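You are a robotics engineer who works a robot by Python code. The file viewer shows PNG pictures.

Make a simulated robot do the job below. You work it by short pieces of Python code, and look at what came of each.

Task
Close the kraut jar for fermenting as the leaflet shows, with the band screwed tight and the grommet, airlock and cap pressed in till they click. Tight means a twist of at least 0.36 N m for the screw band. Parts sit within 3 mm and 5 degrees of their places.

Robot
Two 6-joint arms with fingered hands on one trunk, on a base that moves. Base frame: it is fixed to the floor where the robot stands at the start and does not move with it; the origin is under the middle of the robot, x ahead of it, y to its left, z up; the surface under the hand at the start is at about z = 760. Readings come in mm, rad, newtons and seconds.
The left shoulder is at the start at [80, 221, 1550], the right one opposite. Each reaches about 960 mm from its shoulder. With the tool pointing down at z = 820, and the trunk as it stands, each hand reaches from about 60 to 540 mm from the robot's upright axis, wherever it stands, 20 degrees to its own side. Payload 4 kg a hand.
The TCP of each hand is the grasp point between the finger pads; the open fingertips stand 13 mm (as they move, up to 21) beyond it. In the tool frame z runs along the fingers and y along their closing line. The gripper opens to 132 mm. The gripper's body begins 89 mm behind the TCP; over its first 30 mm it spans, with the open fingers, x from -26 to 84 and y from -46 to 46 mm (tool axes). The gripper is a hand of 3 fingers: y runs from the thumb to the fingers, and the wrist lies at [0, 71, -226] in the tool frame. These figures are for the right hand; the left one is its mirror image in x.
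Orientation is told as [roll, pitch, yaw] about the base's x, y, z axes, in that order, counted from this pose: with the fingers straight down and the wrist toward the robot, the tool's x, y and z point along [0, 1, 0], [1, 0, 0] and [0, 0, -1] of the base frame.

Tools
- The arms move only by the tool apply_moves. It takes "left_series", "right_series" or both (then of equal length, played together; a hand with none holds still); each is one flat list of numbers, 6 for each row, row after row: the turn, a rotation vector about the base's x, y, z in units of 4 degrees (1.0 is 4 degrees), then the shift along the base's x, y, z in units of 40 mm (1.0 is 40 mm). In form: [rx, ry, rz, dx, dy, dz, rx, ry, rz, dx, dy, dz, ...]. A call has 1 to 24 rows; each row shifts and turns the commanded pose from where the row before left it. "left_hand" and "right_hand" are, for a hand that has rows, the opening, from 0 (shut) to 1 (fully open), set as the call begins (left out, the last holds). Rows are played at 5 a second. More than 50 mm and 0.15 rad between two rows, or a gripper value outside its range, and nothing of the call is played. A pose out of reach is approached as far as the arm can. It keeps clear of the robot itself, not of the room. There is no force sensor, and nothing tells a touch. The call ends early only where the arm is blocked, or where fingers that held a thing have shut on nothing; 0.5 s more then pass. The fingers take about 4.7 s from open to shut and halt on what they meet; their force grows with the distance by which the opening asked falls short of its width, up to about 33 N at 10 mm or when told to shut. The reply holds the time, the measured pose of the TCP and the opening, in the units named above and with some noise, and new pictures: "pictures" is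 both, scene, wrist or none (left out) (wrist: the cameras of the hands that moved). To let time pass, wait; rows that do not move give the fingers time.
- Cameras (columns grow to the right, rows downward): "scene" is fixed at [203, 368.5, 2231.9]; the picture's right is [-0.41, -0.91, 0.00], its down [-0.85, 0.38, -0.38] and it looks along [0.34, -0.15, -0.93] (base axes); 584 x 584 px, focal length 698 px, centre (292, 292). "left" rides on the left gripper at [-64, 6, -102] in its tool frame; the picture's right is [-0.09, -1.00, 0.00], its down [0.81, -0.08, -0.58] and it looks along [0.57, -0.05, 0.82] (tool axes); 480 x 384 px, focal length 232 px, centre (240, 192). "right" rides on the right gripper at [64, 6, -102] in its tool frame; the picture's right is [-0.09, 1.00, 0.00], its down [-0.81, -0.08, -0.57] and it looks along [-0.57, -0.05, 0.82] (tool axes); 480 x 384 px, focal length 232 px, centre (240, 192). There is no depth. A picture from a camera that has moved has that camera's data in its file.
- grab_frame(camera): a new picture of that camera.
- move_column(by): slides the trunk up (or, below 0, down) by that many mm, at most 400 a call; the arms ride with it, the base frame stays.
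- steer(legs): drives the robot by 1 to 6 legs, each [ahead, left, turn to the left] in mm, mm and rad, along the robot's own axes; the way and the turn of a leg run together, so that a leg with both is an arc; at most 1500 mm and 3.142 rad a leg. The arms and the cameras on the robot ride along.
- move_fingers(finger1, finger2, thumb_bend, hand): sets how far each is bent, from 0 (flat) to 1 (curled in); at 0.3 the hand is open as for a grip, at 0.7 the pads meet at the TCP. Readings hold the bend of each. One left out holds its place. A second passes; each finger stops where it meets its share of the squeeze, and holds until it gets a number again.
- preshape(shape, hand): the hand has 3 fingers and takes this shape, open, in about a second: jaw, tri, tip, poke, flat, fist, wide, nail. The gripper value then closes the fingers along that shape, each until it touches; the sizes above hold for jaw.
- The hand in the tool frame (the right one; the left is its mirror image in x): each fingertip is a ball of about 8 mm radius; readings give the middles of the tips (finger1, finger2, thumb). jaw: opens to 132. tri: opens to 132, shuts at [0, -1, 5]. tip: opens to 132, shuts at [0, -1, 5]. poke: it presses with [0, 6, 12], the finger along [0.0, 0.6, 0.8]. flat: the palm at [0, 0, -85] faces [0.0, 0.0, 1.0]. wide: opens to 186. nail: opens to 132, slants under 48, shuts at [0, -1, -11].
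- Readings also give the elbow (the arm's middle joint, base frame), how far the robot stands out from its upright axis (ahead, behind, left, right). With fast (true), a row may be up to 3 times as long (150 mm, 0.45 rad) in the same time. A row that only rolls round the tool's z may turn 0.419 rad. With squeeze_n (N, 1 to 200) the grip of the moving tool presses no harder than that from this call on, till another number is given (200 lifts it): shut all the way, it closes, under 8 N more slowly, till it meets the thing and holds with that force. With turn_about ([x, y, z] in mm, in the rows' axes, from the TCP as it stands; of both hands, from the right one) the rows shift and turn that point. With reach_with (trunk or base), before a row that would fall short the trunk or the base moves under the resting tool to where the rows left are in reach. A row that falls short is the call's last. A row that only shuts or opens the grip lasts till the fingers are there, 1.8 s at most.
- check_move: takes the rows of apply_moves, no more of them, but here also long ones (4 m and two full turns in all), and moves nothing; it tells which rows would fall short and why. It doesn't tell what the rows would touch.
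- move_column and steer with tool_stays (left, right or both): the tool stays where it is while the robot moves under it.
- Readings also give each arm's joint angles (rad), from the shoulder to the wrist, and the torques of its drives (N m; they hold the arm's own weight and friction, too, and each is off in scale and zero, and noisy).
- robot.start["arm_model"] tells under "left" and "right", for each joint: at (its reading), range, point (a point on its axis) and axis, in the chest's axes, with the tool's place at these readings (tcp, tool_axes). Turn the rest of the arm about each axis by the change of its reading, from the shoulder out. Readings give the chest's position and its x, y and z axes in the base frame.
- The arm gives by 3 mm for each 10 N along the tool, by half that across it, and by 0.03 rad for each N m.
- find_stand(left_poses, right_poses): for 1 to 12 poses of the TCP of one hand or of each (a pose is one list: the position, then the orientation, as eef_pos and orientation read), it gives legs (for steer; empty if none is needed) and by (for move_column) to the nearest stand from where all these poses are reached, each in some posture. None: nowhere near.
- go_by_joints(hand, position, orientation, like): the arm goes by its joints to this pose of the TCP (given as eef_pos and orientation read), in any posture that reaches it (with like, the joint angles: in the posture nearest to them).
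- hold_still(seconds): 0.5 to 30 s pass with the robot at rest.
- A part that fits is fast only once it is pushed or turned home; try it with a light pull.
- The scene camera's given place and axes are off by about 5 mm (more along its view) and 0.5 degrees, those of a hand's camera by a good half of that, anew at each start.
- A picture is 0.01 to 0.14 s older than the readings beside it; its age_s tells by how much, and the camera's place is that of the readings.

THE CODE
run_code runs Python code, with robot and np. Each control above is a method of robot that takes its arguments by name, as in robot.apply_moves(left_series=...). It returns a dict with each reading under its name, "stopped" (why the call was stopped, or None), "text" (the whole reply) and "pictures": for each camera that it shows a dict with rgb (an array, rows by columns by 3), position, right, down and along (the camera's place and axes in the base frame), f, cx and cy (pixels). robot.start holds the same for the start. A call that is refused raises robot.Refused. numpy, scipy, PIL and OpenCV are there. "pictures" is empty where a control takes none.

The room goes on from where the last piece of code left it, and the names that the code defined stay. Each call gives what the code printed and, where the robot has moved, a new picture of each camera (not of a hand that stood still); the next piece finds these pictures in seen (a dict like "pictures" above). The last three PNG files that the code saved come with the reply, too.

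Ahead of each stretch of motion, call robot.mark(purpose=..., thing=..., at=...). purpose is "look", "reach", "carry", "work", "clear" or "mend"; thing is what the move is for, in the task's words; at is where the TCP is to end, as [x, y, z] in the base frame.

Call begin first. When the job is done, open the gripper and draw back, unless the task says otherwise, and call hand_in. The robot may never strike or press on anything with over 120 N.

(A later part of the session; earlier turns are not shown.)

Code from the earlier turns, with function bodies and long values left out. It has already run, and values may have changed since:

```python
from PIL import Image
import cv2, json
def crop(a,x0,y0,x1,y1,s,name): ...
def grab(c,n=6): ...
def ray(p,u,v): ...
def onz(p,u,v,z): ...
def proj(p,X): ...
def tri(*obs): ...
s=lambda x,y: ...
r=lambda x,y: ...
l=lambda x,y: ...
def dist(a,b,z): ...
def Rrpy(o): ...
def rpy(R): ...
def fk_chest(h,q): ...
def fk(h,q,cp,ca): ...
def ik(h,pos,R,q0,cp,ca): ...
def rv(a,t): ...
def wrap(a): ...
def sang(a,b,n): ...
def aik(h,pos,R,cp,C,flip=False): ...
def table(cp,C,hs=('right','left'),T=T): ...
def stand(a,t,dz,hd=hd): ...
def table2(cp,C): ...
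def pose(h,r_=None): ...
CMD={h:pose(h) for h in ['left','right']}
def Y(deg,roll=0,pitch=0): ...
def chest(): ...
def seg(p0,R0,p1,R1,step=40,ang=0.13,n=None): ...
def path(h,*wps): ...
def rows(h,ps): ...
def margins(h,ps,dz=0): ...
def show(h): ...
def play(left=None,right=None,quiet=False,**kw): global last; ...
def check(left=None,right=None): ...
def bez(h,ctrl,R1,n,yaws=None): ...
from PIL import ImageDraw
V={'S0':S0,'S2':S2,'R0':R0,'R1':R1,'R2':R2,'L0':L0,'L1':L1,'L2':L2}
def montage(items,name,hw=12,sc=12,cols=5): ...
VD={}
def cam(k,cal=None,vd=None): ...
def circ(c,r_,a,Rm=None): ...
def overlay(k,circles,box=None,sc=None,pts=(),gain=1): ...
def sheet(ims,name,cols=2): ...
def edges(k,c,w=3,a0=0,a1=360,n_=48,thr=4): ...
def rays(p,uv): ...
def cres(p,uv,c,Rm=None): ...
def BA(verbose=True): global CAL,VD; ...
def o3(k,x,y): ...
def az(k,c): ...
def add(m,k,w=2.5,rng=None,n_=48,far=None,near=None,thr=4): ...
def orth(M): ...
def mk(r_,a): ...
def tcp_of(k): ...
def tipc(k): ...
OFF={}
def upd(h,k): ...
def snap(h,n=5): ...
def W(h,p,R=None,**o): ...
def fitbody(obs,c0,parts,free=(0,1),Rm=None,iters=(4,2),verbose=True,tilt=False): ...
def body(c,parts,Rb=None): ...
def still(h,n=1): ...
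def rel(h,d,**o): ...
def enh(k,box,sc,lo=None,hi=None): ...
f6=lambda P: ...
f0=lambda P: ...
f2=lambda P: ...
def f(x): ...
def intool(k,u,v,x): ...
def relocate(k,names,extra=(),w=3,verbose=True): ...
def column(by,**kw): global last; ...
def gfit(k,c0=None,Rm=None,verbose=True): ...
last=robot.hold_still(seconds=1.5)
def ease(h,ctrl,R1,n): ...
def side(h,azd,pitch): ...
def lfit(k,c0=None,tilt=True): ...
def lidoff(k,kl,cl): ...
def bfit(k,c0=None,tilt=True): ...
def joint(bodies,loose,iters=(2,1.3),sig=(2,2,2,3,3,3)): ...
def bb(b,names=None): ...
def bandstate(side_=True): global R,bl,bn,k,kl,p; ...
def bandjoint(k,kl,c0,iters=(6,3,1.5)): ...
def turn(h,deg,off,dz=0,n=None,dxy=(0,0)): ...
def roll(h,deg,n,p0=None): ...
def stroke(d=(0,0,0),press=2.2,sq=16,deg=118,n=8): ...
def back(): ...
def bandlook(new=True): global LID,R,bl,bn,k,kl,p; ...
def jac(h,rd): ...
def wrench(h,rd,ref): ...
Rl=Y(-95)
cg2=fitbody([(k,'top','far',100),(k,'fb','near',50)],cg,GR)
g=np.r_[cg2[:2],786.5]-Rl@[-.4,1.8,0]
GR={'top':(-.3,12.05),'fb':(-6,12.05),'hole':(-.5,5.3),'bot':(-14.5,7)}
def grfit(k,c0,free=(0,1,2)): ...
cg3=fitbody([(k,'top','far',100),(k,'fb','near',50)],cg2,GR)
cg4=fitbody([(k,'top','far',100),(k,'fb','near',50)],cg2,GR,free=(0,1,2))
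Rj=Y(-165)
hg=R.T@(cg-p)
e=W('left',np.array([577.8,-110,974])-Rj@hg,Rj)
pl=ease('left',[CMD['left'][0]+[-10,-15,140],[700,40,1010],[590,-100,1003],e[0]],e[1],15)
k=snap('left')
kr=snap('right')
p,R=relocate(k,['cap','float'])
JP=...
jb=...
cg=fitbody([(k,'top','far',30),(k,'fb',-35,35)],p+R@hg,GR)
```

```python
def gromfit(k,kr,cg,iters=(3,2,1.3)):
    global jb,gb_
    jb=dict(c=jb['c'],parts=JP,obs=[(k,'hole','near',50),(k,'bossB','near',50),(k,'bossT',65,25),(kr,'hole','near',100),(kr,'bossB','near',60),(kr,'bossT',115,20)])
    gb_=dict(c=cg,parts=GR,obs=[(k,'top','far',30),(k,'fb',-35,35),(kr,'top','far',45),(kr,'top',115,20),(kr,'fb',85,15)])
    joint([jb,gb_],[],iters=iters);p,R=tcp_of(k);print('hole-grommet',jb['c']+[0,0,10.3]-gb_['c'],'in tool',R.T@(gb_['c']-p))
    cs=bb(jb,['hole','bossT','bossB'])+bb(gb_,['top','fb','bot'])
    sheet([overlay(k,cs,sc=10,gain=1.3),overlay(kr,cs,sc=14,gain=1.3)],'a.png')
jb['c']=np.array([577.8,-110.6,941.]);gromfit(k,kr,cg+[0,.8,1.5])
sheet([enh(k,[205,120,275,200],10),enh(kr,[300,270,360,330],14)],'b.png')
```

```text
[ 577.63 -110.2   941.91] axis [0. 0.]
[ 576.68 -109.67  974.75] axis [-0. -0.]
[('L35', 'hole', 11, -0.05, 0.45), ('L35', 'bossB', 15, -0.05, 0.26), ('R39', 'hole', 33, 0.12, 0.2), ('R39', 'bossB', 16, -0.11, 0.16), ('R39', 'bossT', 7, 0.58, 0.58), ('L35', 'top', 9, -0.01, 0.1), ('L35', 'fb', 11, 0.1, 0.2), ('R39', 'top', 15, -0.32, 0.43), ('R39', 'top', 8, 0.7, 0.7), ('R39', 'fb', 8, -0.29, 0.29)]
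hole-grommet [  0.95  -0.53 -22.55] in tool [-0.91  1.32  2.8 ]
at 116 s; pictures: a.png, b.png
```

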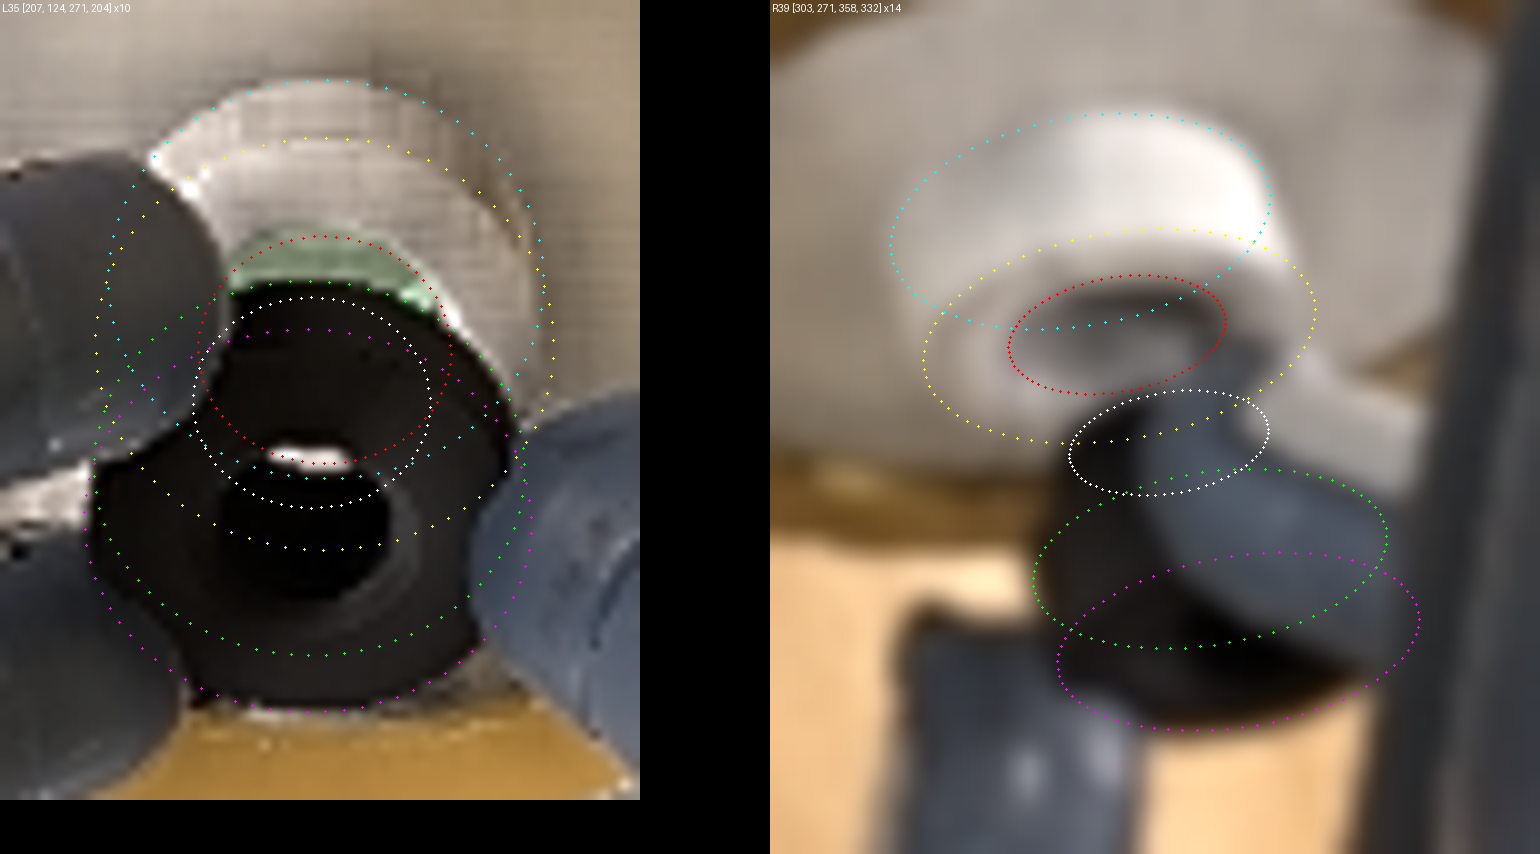

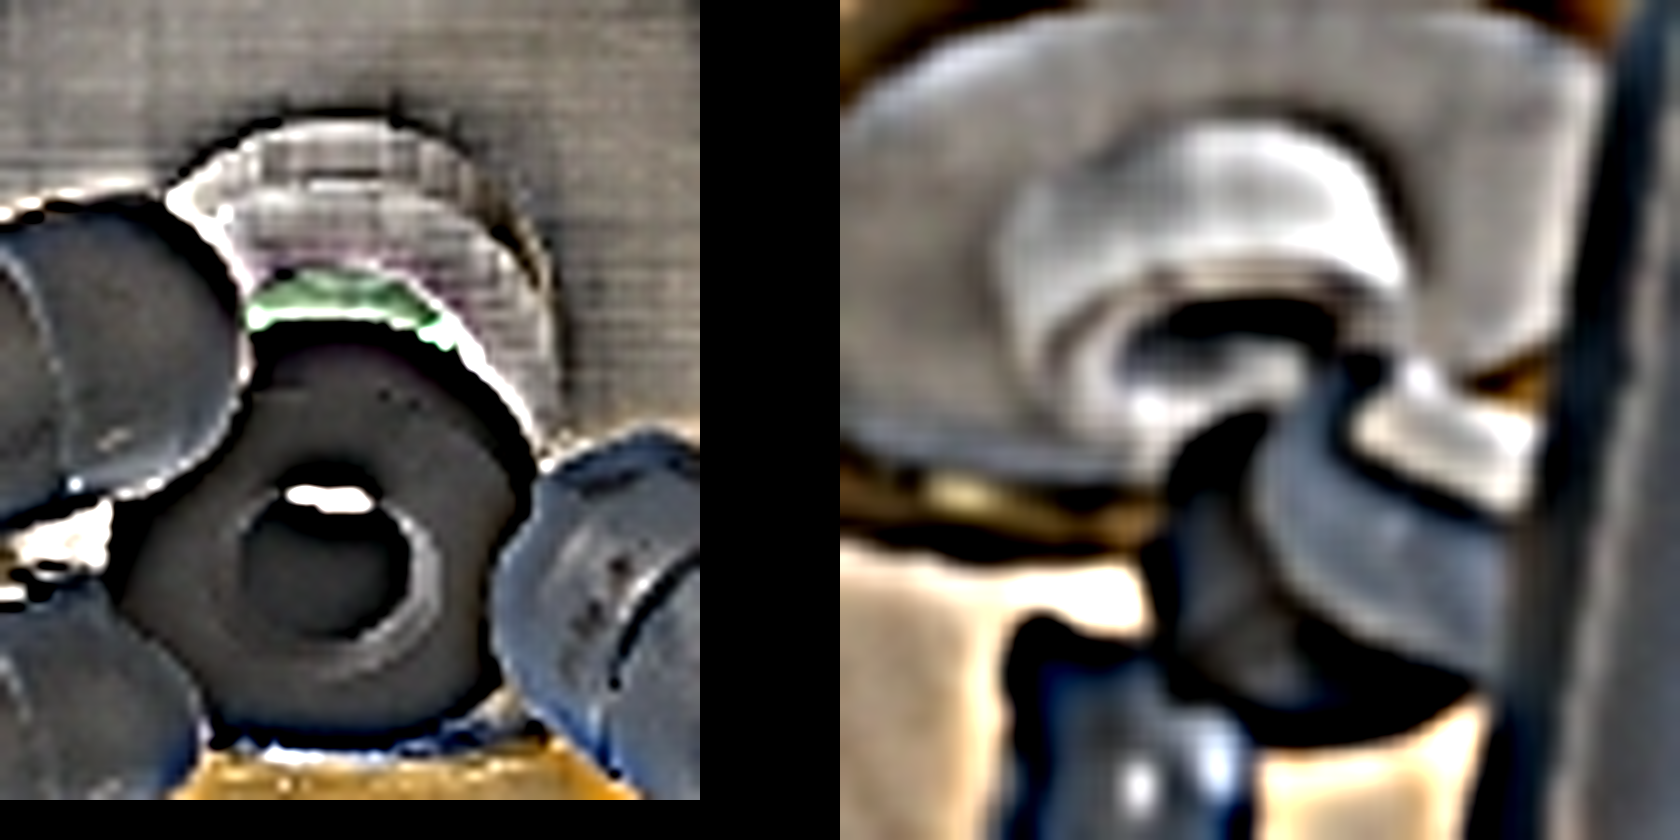

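```python
c=CMD['left'][0];REF=last
play(left=path('left',(c+[.9,-.3,-4],None,dict(n=2)),(c+[.9,-.3,-12.5],None,dict(n=3))),squeeze_n=20)
print(wrench('left',last,REF))
k=snap('left');kr0=kr;kr=snap('right');p,R=relocate(k,['cap','float',([*(jb['c']+[0,0,3.2]),44.9],25)])
for key in ['position','right','down','along']: V[kr][key]=V[kr0][key]
VD[kr]=VD[kr0]
hg=np.array([-.9,1.3,2.8]);gromfit(k,kr,p+R@hg)
```

```text
left t 117.4 pos [ 579.4 -109.1  967.2] err [-6.31 -0.96  3.39] rot err deg [-0.22  0.14 -0.2 ] yaw -165.1 w 17.0 stopped None chest z 1416.1
   tips [[-12.4, 13.9, 4.8], [11.9, 14.2, 4.0], [0.3, -16.8, 2.6]] bend [0.67, 0.67, 0.64] q [-0.752, 0.227, 0.0, 1.862, -0.672, -1.778, -2.131] tau [2.75, 12.29, 0.46, 4.48, -0.31, 0.55, -0.16]
[ 4.41 -1.22 -5.25  0.26  0.64  0.12]
L36 est [ 578.94 -109.14  967.91] rpy [   0.09   -0.22 -165.07] off [-6.77 -1.    4.1 ] cam-tcp [-0.92 -0.08  1.43]
R40 est [ 559.96 -291.46  984.38] rpy [ -0.37  -0.22 149.99] off [-6.71  3.87  1.69] cam-tcp [ 0.32 -0.73  0.36]
reloc L36 [ 0.36  0.44  2.05 -0.36 -1.14 -2.44] tcp [ 579.22 -110.59  967.23] [   0.16   -0.28 -165.  ] reading [ 0.18  1.49 -0.03] [0.15, 0.2, 0.19]
[ 578.61 -109.04  941.29] axis [-0.  0.]
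[ 577.75 -109.9   965.36] axis [-0. -0.]
[('L36', 'hole', 13, -0.16, 0.28), ('L36', 'bossB', 10, 0.19, 0.55), ('L36', 'bossT', 1, 0.55, 0.55), ('R40', 'hole', 26, 0.35, 0.35), ('R40', 'bossB', 20, -0.42, 0.52), ('R40', 'bossT', 5, -0.22, 0.22), ('L36', 'top', 10, 0.05, 0.08), ('L36', 'fb', 10, 0.12, 0.33), ('R40', 'top', 15, -0.49, 0.52), ('R40', 'top', 8, 0.85, 0.85), ('R40', 'fb', 8, -0.82, 0.82)]
hole-grommet [  0.87   0.86 -13.76] in tool [-1.06  1.24  1.88]
at 117 s; pictures: scene, left, a.png
```

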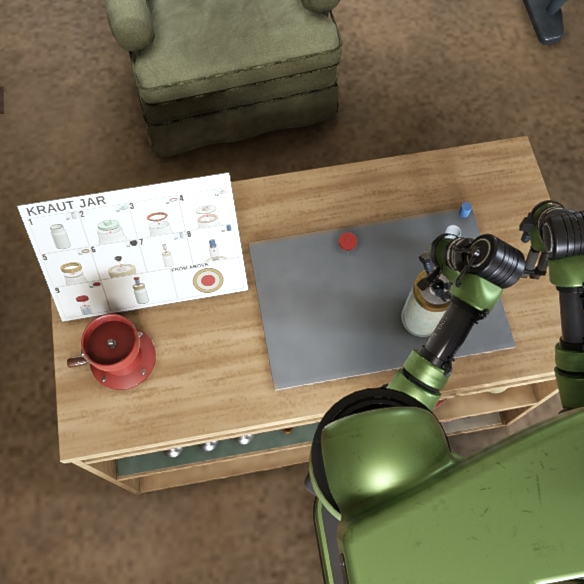

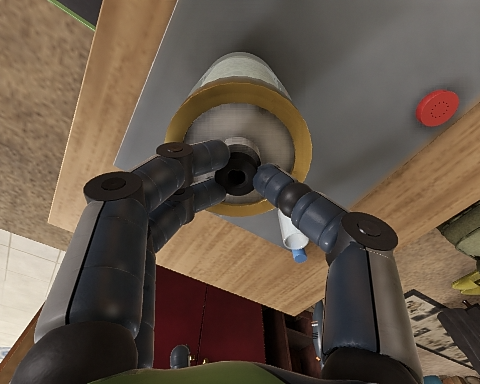

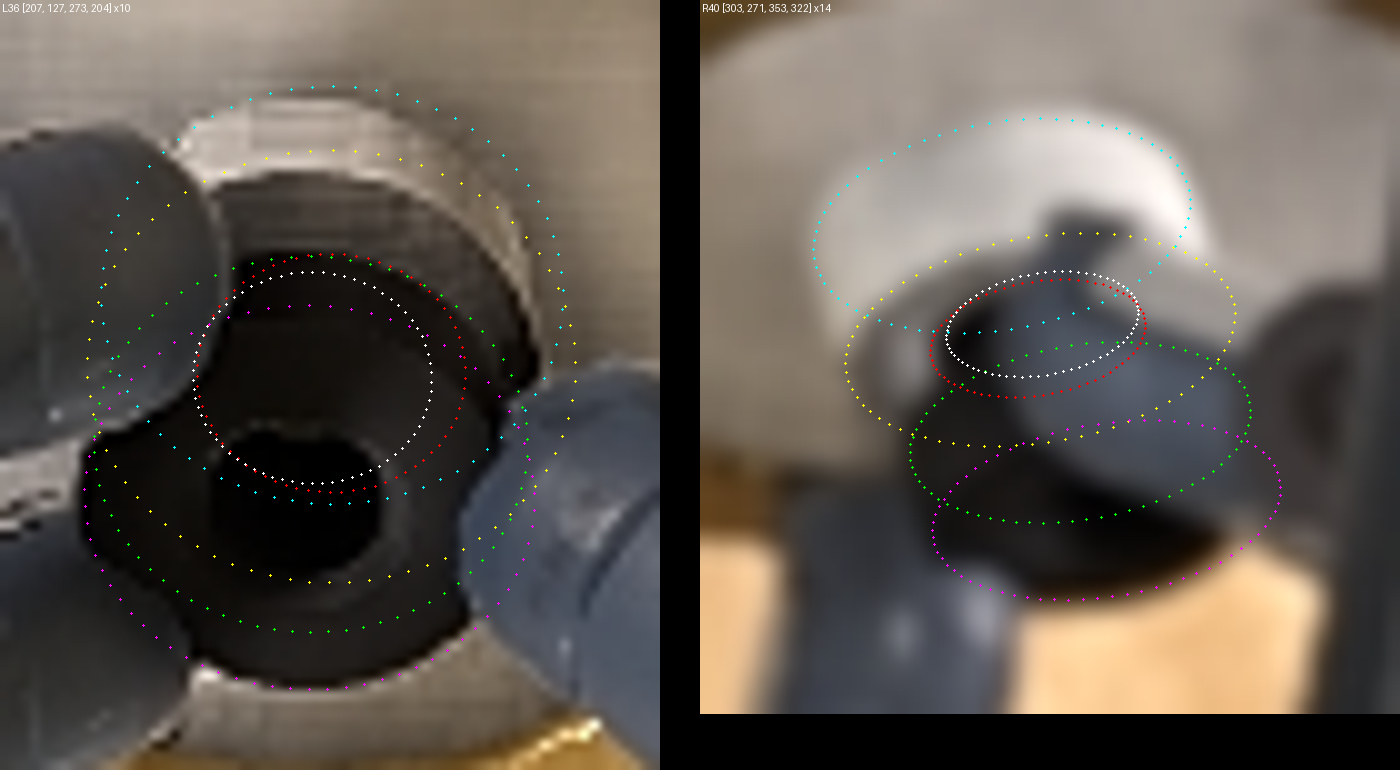

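```python
def gromlook():
    global k,kr,p,R,jb,gb_
    print('wrench',wrench('left',last,REF))
    k=snap('left');kr=snap('right');p,R=relocate(k,['cap','float',([577.7,-110.2,945.1,44.9],25),([577.7,-110.2,945.6,34.2],180)])
    for key in ['position','right','down','along']: V[kr][key]=V[kr0][key]
    VD[kr]=VD[kr0]
    jb=dict(c=[577.7,-110.2,941.9],parts=JP,obs=[(k,'bossB','near',40),(k,'in','near',70),(kr,'bossB','near',60)])
    gb_=dict(c=p+R@hg,parts=GR,obs=[(k,'top','far',30),(k,'fb',-35,35),(kr,'top','far',45)])
    joint([jb,gb_],[],iters=(3,2,1.3));print('hole-grommet',jb['c']+[0,0,10.3]-gb_['c'],'in tool',R.T@(gb_['c']-p))
    cs=bb(jb,['bossT','bossB'])+bb(gb_,['top','fb'])
    sheet([overlay(k,cs,sc=10,gain=1.6),overlay(kr,cs,sc=14,gain=1.3)],'a.png')
hg=np.array([-1,1.3,2.2])
play(left=rel('left',[0,0,-8],n=4),squeeze_n=28)
gromlook()
```

```text
left t 118.7 pos [ 577.9 -109.1  964.6] err [-7.81 -0.96  8.79] rot err deg [-0.58  0.16 -0.2 ] yaw -165.1 w 17.9 stopped None chest z 1415.0
   tips [[-12.1, 12.9, 3.6], [12.1, 13.3, 3.9], [0.3, -16.8, 2.6]] bend [0.68, 0.68, 0.64] q [-0.749, 0.225, 0.0, 1.855, -0.665, -1.772, -2.124] tau [3.37, 6.68, 0.47, 0.58, 0.02, 0.54, -0.16]
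wrench [  5.57   0.13 -17.88  -0.04   0.29  -0.06]
L37 est [ 577.94 -109.29  964.95] rpy [   0.35   -0.41 -165.04] off [-7.77 -1.16  9.14] cam-tcp [ 0.08 -0.39  0.7 ]
R41 est [ 559.48 -291.22  984.83] rpy [ -0.37  -0.2  149.99] off [-7.19  4.11  2.15] cam-tcp [ 0.56 -0.84 -0.33]
reloc L37 [-0.09  0.67  1.54 -0.63 -1.08 -1.4 ] tcp [ 578.28 -110.97  964.48] [   0.35   -0.51 -164.98] reading [-0.38  1.87  0.12] [0.08, 0.1, 0.11, 0.19]
[ 577.71 -110.23  941.75] axis [ 0. -0.]
[ 576.91 -110.11  962.58] axis [-0.  0.]
[('L37', 'bossB', 11, -0.2, 0.31), ('L37', 'in', 23, -0.01, 0.12), ('R41', 'bossB', 18, -0.02, 0.25), ('L37', 'top', 9, -0.09, 0.17), ('L37', 'fb', 11, -0.22, 0.36), ('R41', 'top', 15, 0.02, 0.39)]
hole-grommet [  0.8   -0.13 -10.53] in tool [-1.21  1.09  1.9 ]
at 119 s; pictures: scene, a.png
```

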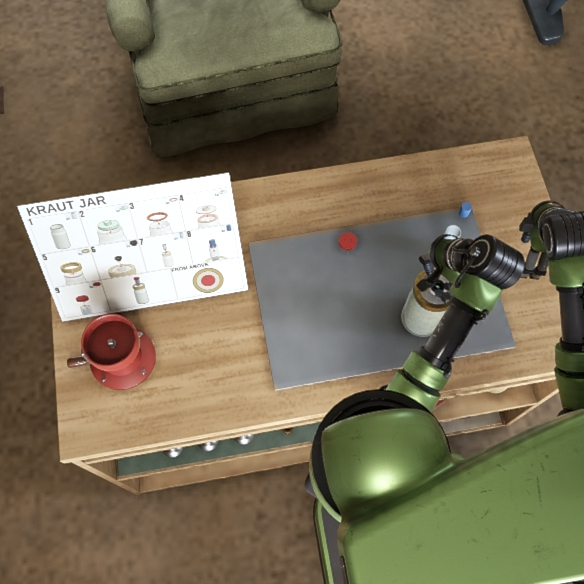

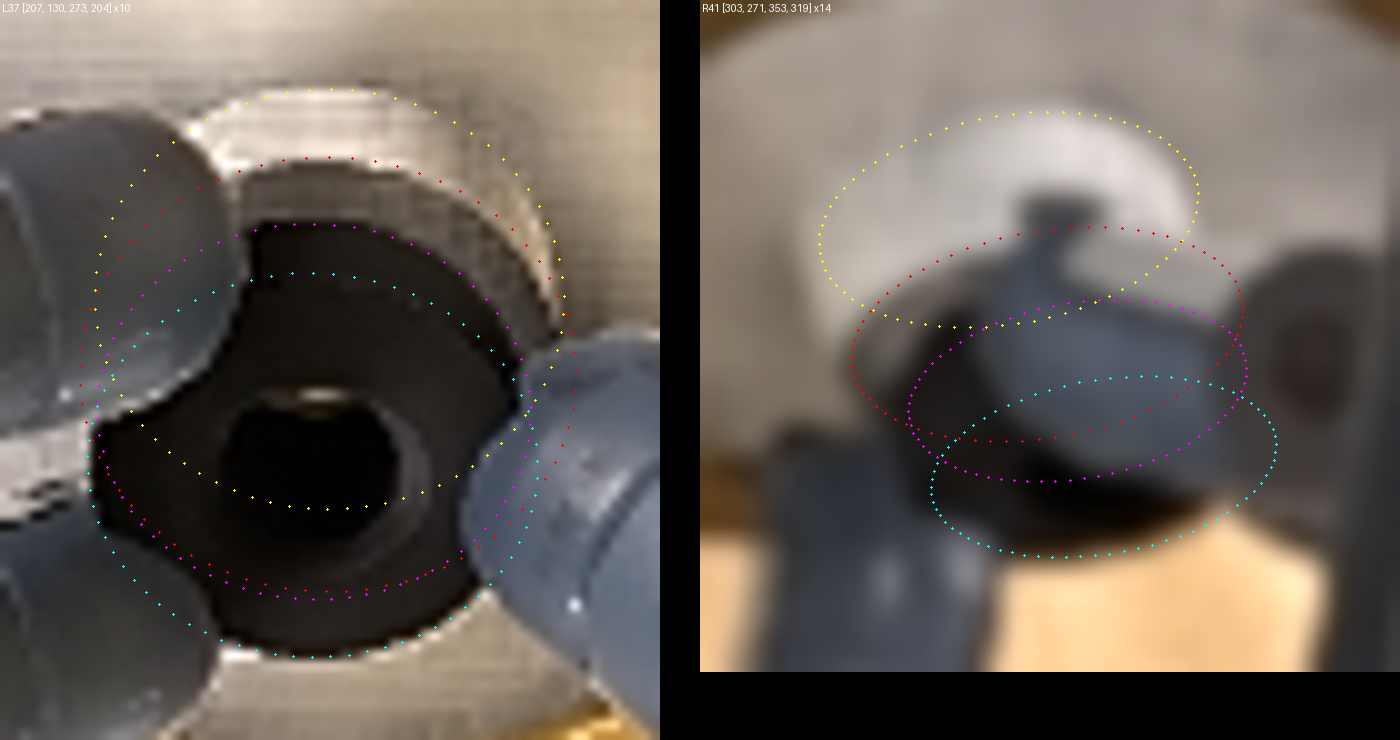

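```python
robot.mark(purpose='work',thing='grommet',at=[580,-109,971])
c=CMD['left'][0];d=Rj@[-.5,-1.9,0]
play(left=path('left',(c+[0,0,6.5],None,dict(n=1)),(c+[0,0,7],None,dict(n=2)),(c+d+[0,0,22],None,dict(n=2))),left_hand=0.2,quiet=True)
play(left=still('left',1),left_hand=0.0,squeeze_n=30)
REF=last
def look2(c0,show_tips=True):
    global k,kr,p,R
    k=snap('left');kr=snap('right');p,R=relocate(k,['cap','float',([577.7,-110.2,945.1,44.9],25),([577.7,-110.2,945.6,34.2],180)])
    for key in ['position','right','down','along']: V[kr][key]=V[kr0][key]
    VD[kr]=VD[kr0]
    j=dict(c=[577.7,-110.2,941.9],parts=JP,obs=[(k,'bossB','near',40),(k,'in','near',70),(kr,'bossB','near',60)]);joint([j],[],iters=(3,1.5))
    cs=bb(j,['bossT','bossB'])+body(j['c']+[0,0,10.3+c0],GR)[:3];print('hole in tool',R.T@(j['c']+[0,0,10.3]-p))
    sheet([overlay(k,cs,sc=10,gain=1.6),overlay(kr,cs,box=[298,268,358,335],sc=12,gain=1.3)],'a.png')
look2(10.5)
```

```text
left t 122.3 pos [ 580.1 -106.5  979.5] err [-7.32  0.66  1.69] rot err deg [-0.18  0.21 -0.09] yaw -165.0 w 0.0 stopped None chest z 1414.2
   tips [[-12.2, 2.6, 4.3], [11.4, 3.3, 4.0], [0.5, -0.8, 1.7]] bend [0.72, 0.72, 0.71] q [-0.749, 0.236, 0.0, 1.885, -0.675, -1.805, -2.155] tau [1.6, 14.16, 0.54, 6.21, -0.29, 0.58, -0.17]
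L38 est [ 580.17 -106.46  979.03] rpy [   0.04   -0.3  -164.98] off [-7.25  0.7   1.22] cam-tcp [ 0.14  0.08 -0.94]
R42 est [ 560.02 -291.64  985.25] rpy [ -0.38  -0.19 150.04] off [-6.64  3.69  2.56] cam-tcp [-0.35  0.52  0.89]
reloc L38 [-0.95  1.13  1.5   0.21 -0.34 -0.75] tcp [ 579.92 -108.42  977.98] [   0.07   -0.31 -164.98] reading [0.18 1.92 1.52] [0.07, 0.21, 0.21, 0.29]
[ 577.58 -110.14  941.96] axis [ 0. -0.]
[('L38', 'bossB', 12, -0.39, 0.45), ('L38', 'in', 23, 0.1, 0.28), ('R42', 'bossB', 16, -0.01, 0.14)]
hole in tool [ 1.02  2.57 25.73]
at 122 s; pictures: scene, left, a.png
```

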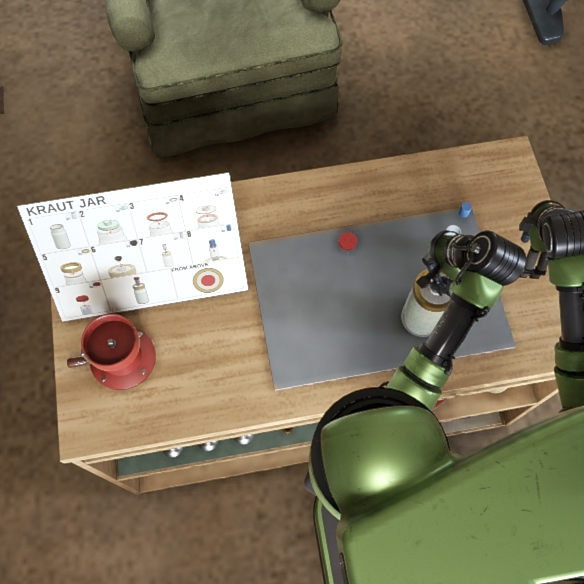

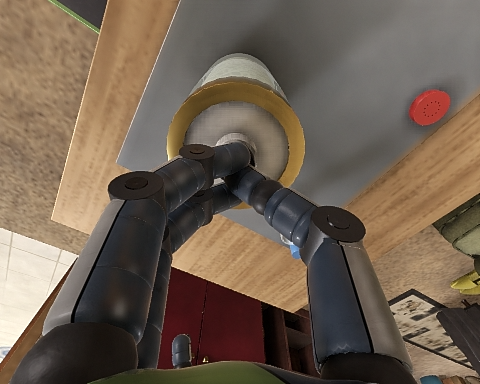

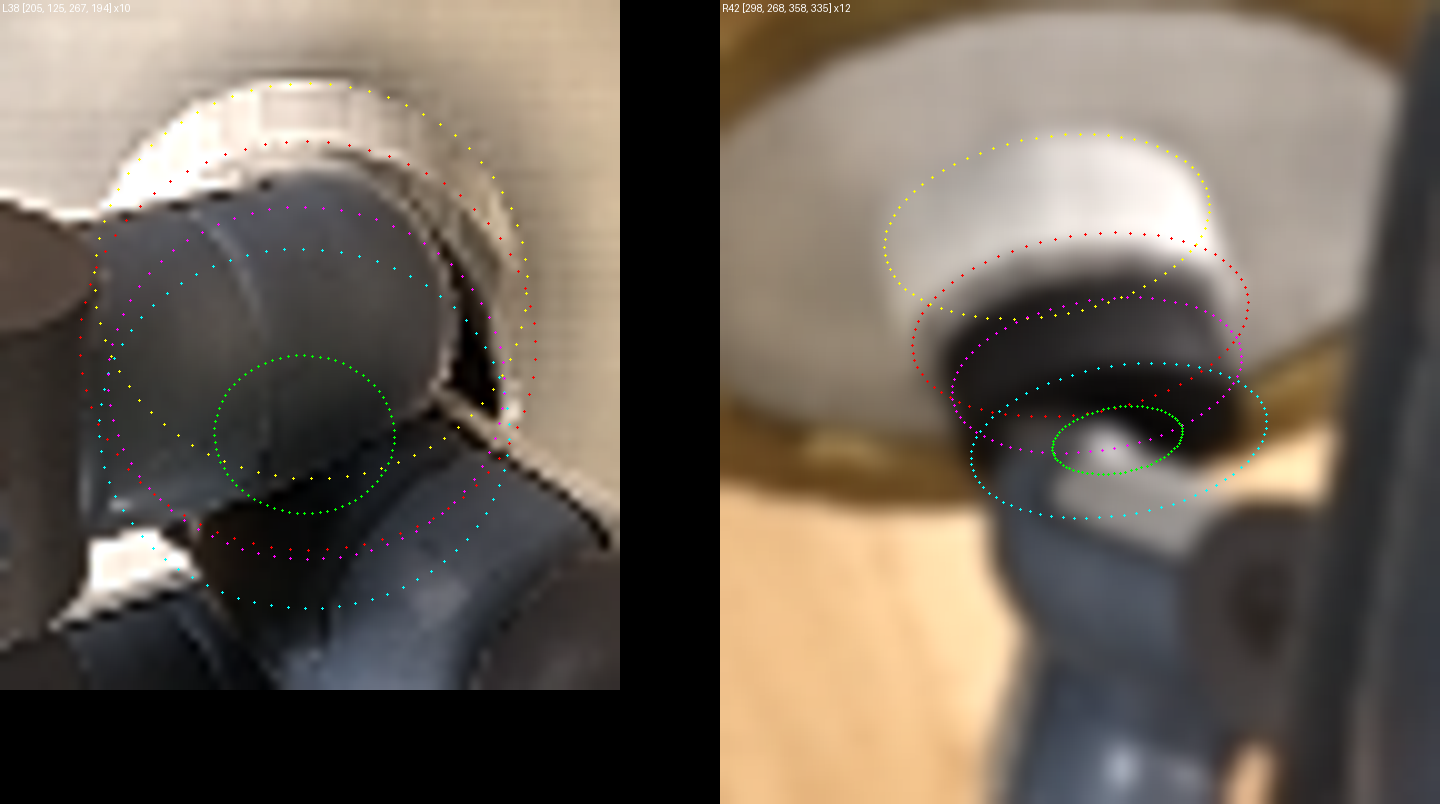

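```python
c=CMD['left'][0];d=Rj@[1.5,.2,0]
play(left=path('left',(c+d+[0,0,-3],None,dict(n=1)),(c+d+[0,0,-18],None,dict(n=5))))
print('wrench',wrench('left',last,REF));look2(6)
```

```text
left t 124.0 pos [ 579.5 -110.5  971.1] err [-8.11 -1.84 11.29] rot err deg [-0.44 -0.16 -0.09] yaw -165.0 w 0.0 stopped None chest z 1416.2
   tips [[-11.5, 1.2, 0.7], [11.2, 0.8, 1.2], [0.3, 1.8, -1.3]] bend [0.74, 0.74, 0.75] q [-0.75, 0.232, 0.0, 1.861, -0.67, -1.78, -2.133] tau [3.79, 4.89, 0.39, -1.62, -0.17, 1.16, 0.1]
wrench [  7.11  -0.91 -24.84   0.06  -0.42   0.01]
L39 est [ 578.95 -110.47  970.56] rpy [   0.32   -0.1  -165.  ] off [-8.66 -1.81 10.75] cam-tcp [-1.1   0.05 -1.09]
R43 est [ 558.86 -291.28  985.49] rpy [ -0.41  -0.06 149.92] off [-7.81  4.05  2.8 ] cam-tcp [ 0.12 -1.96 -1.43]
reloc L39 [-1.35  0.61  0.41 -0.57  0.05  1.08] tcp [ 577.42 -111.66  970.07] [   0.32   -0.1  -165.1 ] reading [2.08 1.16 1.03] [0.1, 0.15, 0.34, 0.38]
[ 577.91 -110.21  941.96] axis [ 0. -0.]
[('L39', 'bossB', 11, -0.18, 0.2), ('L39', 'in', 23, 0.08, 0.2), ('R43', 'bossB', 16, 0.11, 0.4)]
hole in tool [-1.37 -0.87 17.8 ]
at 124 s; pictures: scene, left, a.png
```

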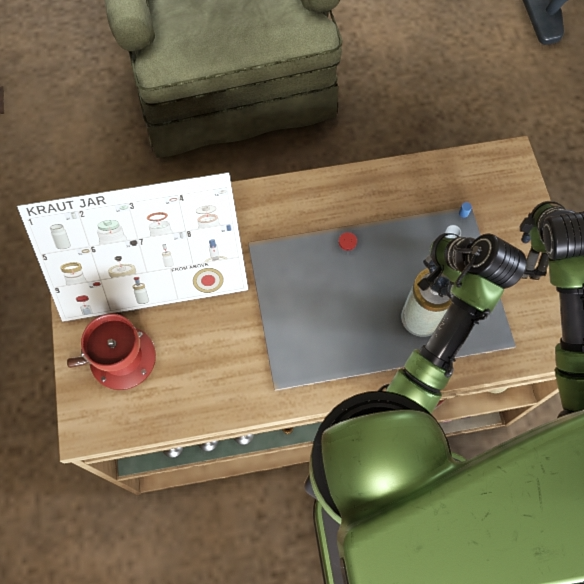

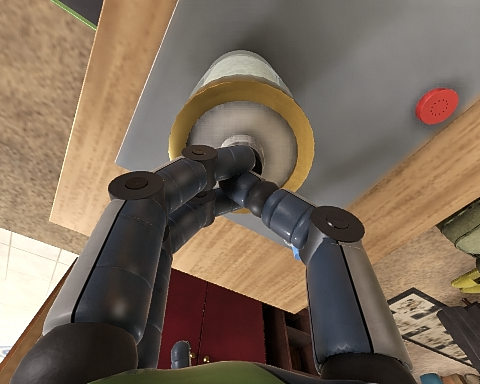

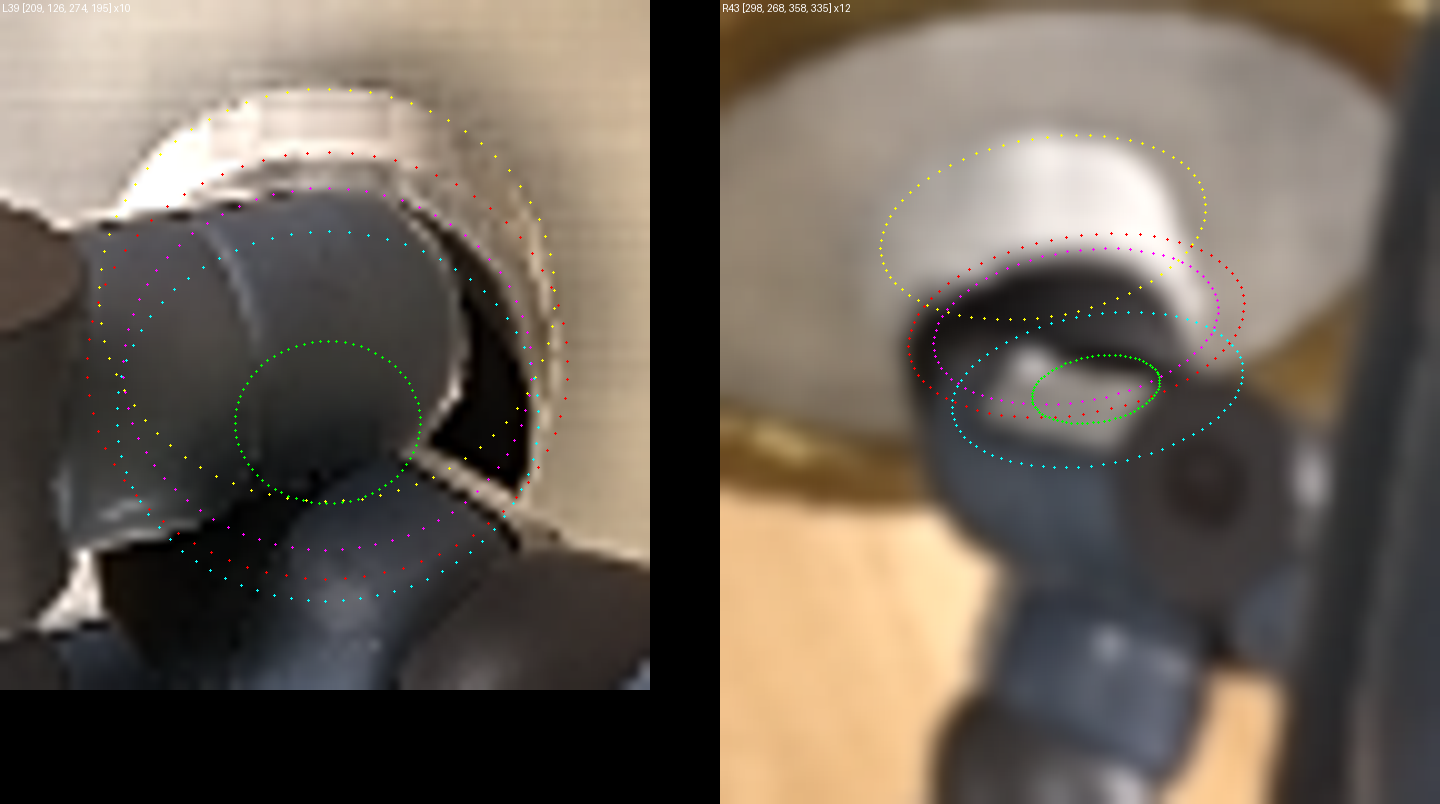

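```python
play(left=rel('left',[.8,.6,-8],n=4))
print('wrench',wrench('left',last,REF));look2(6)
def aligned(ks,box,ref_box,sc,gain=1.3):
    ims=[];g=lambda k:cv2.cvtColor(V[k]['rgb'].astype(np.float32),cv2.COLOR_RGB2LAB)
    def feat(k):
        a=V[k]['rgb'].astype(np.float32);return ((a[...,0]-a[...,2])/(a.sum(-1)+10)).astype(np.float32)
    for k_ in ks:
        M=np.eye(2,3,dtype=np.float32);m=np.zeros(V[k_]['rgb'].shape[:2],np.uint8);m[ref_box[1]:ref_box[3],ref_box[0]:ref_box[2]]=1
        _,M=cv2.findTransformECC(feat(ks[0]),feat(k_),M,cv2.MOTION_TRANSLATION,(3,100,1e-6),m,3)
        A=np.array([[1/sc,0,box[0]+M[0,2]],[0,1/sc,box[1]+M[1,2]]],np.float32)
        w=cv2.warpAffine(V[k_]['rgb'].astype(np.float32),A,((box[2]-box[0])*sc,(box[3]-box[1])*sc),flags=cv2.INTER_CUBIC|cv2.WARP_INVERSE_MAP)
        im=Image.fromarray((np.clip(w/255,0,1)**.7*255).astype(np.uint8));d=ImageDraw.Draw(im);d.text((2,2),f'{k_} {M[:,2]}',fill='red')
        for y in range(0,im.height,50):
            for x in range(0,im.width,50): d.ellipse([x-1,y-1,x+1,y+1],fill='cyan')
        ims.append(im)
    return ims
sheet(aligned(['R39','R41','R42','R43',kr],[305,272,350,318],[280,245,345,285],12),'b.png',3)
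```

```text
left t 125.1 pos [ 579.1 -110.4  970.1] err [-9.31 -2.34 18.29] rot err deg [-0.67 -0.4  -0.15] yaw -165.0 w 0.0 stopped None chest z 1415.3
   tips [[-12.1, 0.4, 0.4], [11.7, 0.0, 1.0], [0.2, 3.5, -0.8]] bend [0.74, 0.74, 0.76] q [-0.749, 0.23, 0.0, 1.855, -0.668, -1.77, -2.128] tau [5.15, -1.83, 0.48, -6.33, 0.39, 0.9, 0.13]
wrench [  9.57   1.33 -39.55  -0.48  -0.33  -0.15]
L40 est [ 579.66 -109.98  970.19] rpy [   0.65    0.16 -165.05] off [-8.75 -1.92 18.38] cam-tcp [1.13 0.84 0.19]
R44 est [ 558.14 -289.79  985.52] rpy [ -0.41   0.02 150.05] off [-8.53  5.55  2.83] cam-tcp [-0.93 -0.78 -0.36]
reloc L40 [-2.13  0.4   1.7   0.65 -2.25 -1.32] tcp [ 578.4  -111.57  969.09] [   0.65    0.05 -165.1 ] reading [0.7  1.17 1.01] [0.07, 0.14, 0.36, 0.44]
[ 577.9  -110.27  941.02] axis [ 0. -0.]
[('L40', 'bossB', 13, 0.04, 0.22), ('L40', 'in', 23, -0.1, 0.25), ('R44', 'bossB', 15, -0.14, 0.46)]
hole in tool [-1.59  0.17 17.75]
at 125 s; pictures: scene, a.png, b.png
```

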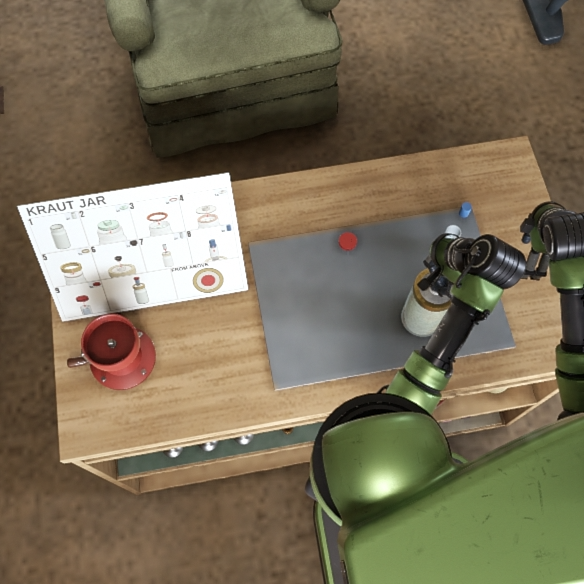

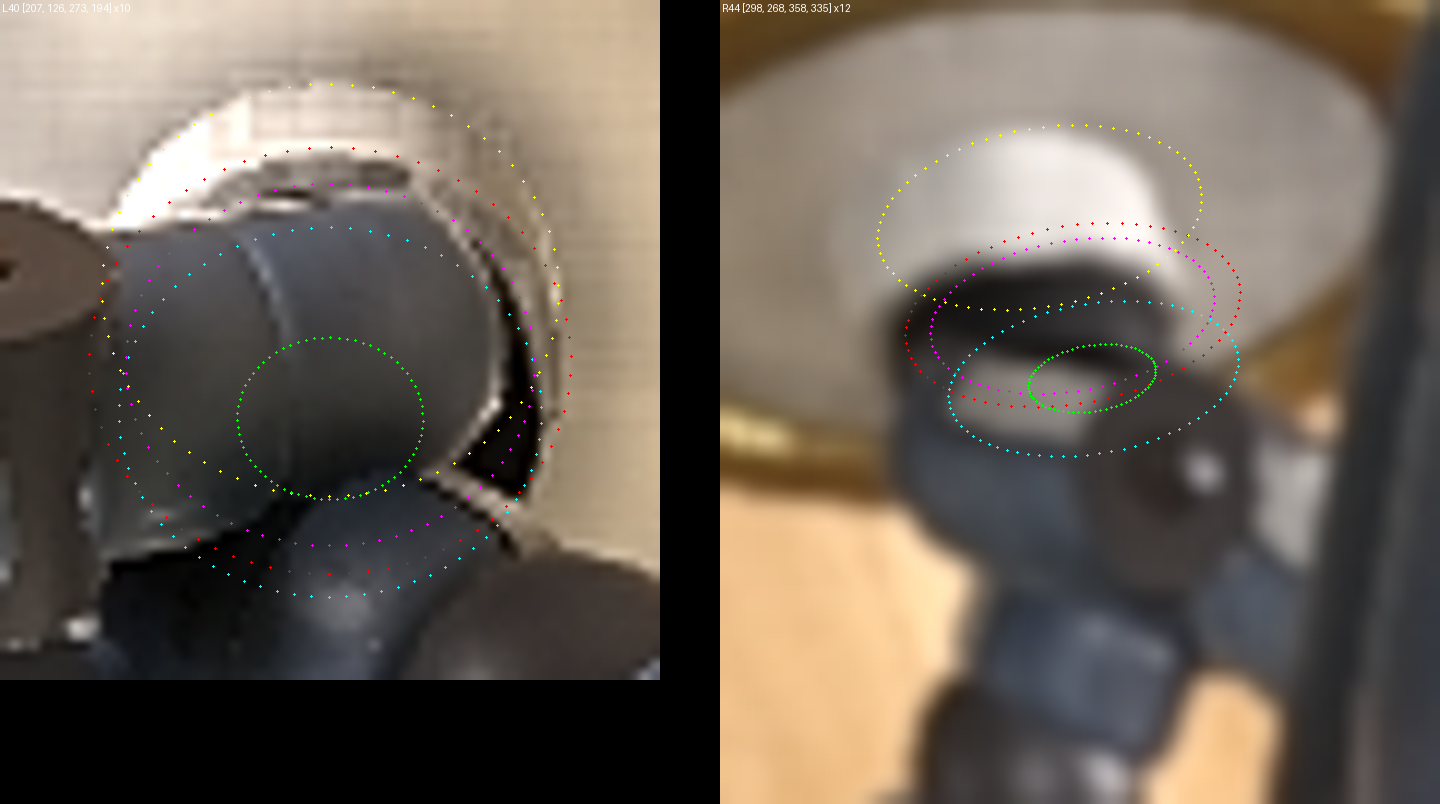

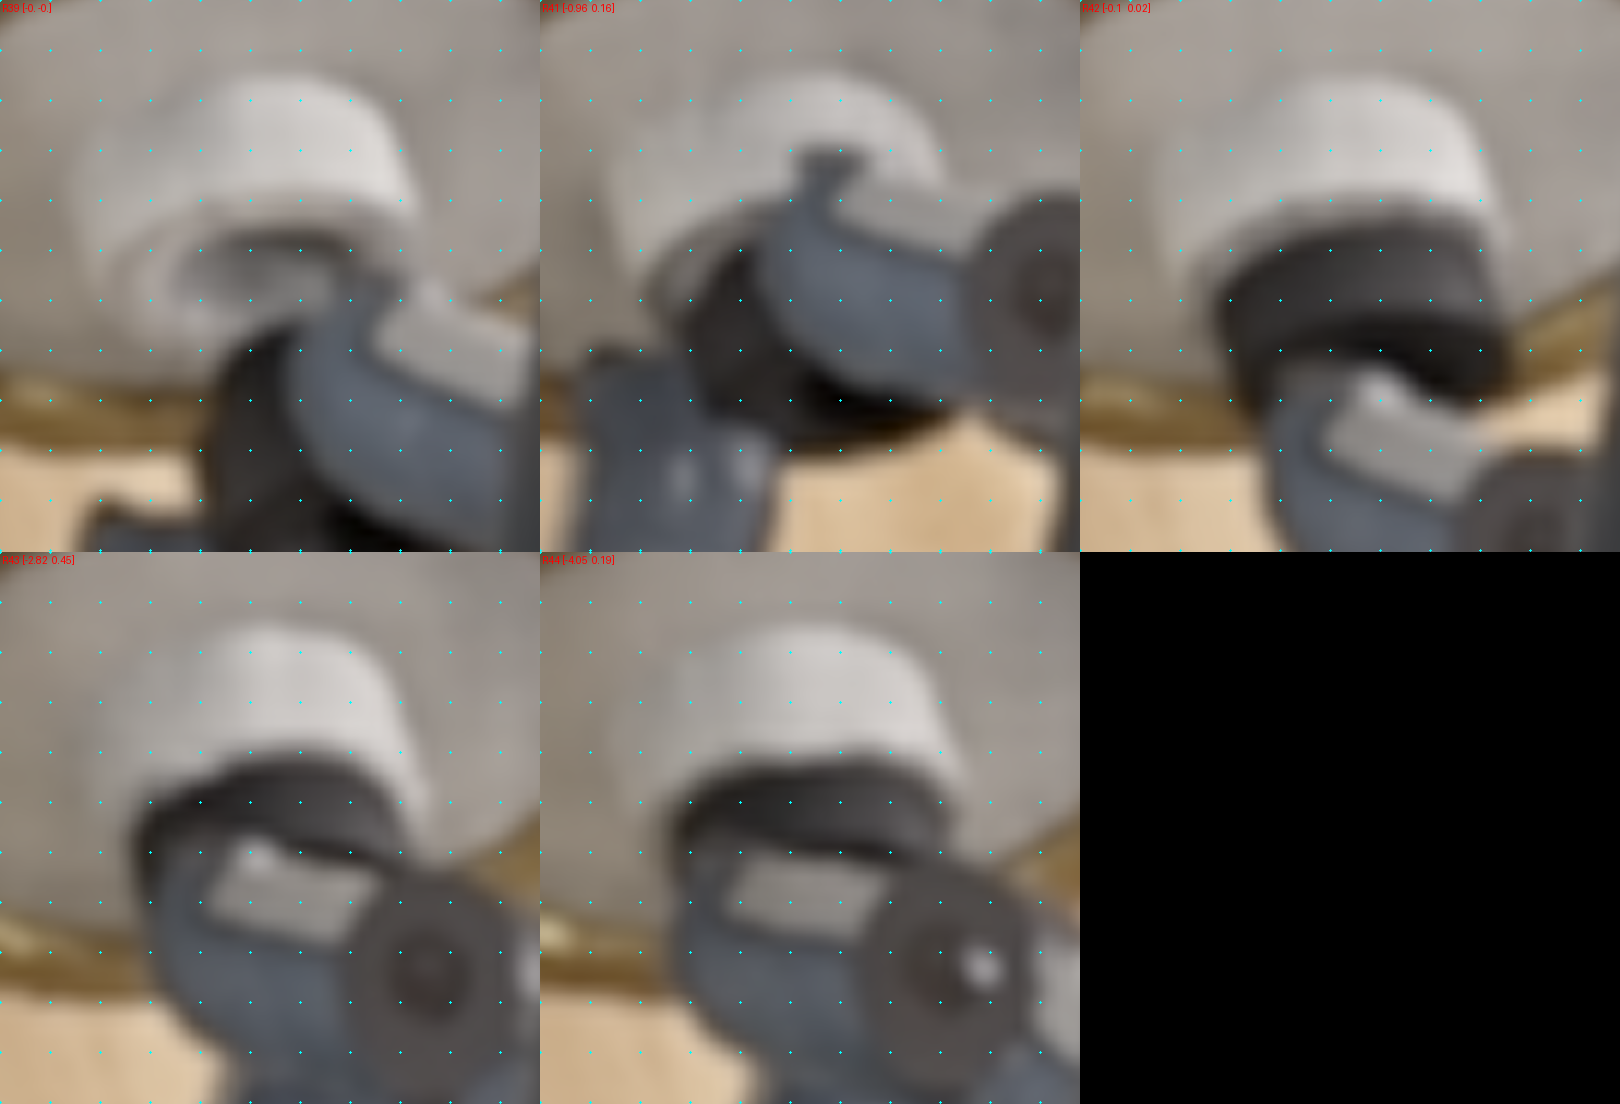

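```python
play(left=rel('left',[-1,0,23],n=3),quiet=True)
play(left=still('left',1),left_hand=0.21)
REF=last;look2(6)
cg=fitbody([(k,'top','far',40),(k,'fb','near',50),(k,'top',-75,15)],[577.7,-110.2,958.2],GR);print(R.T@(cg-p))
sheet(aligned(['R39','R42',kr],[305,272,350,318],[280,245,345,285],12)[1:],'b.png',3)
```

```text
left t 127.5 pos [ 580.1 -109.9  975.9] err [-7.31 -1.84  1.09] rot err deg [-0.22  0.14 -0.09] yaw -165.0 w 29.5 stopped None chest z 1415.6
   tips [[-12.6, 22.1, 6.5], [12.0, 22.6, 5.7], [0.2, -24.2, 3.7]] bend [0.61, 0.61, 0.6] q [-0.75, 0.239, 0.0, 1.871, -0.675, -1.798, -2.147] tau [1.68, 14.06, 0.32, 6.08, -0.29, 0.55, -0.16]
L41 est [ 580.22 -109.42  976.18] rpy [   0.02   -0.26 -164.98] off [-7.19 -1.36  1.37] cam-tcp [0.25 0.95 0.56]
R45 est [ 560.73 -291.59  985.14] rpy [ -0.49  -0.19 150.  ] off [-5.93  3.74  2.46] cam-tcp [0.06 0.02 0.29]
reloc L41 [-0.69  0.39  1.87 -2.13 -0.76 -1.17] tcp [ 580.17 -110.73  975.29] [   0.11   -0.3  -164.97] reading [-0.07  0.83  0.61] [0.09, 0.19, 0.15, 0.29]
[ 577.62 -110.09  941.95] axis [ 0. -0.]
[('L41', 'bossB', 12, -0.25, 0.3), ('L41', 'in', 23, 0.03, 0.23), ('R45', 'bossB', 20, 0.09, 0.3)]
hole in tool [-1.33  2.17 23.05]
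fit [ 577.49 -110.45  958.2 ] axis [0. 0.] [('L41', 'top', 13, -0.62, 0.62), ('L41', 'fb', 16, -0.23, 0.23), ('L41', 'top', 8, -0.24, 0.37)]
[-1.    2.42 17.1 ]
at 128 s; pictures: scene, right, left, a.png, b.png
```

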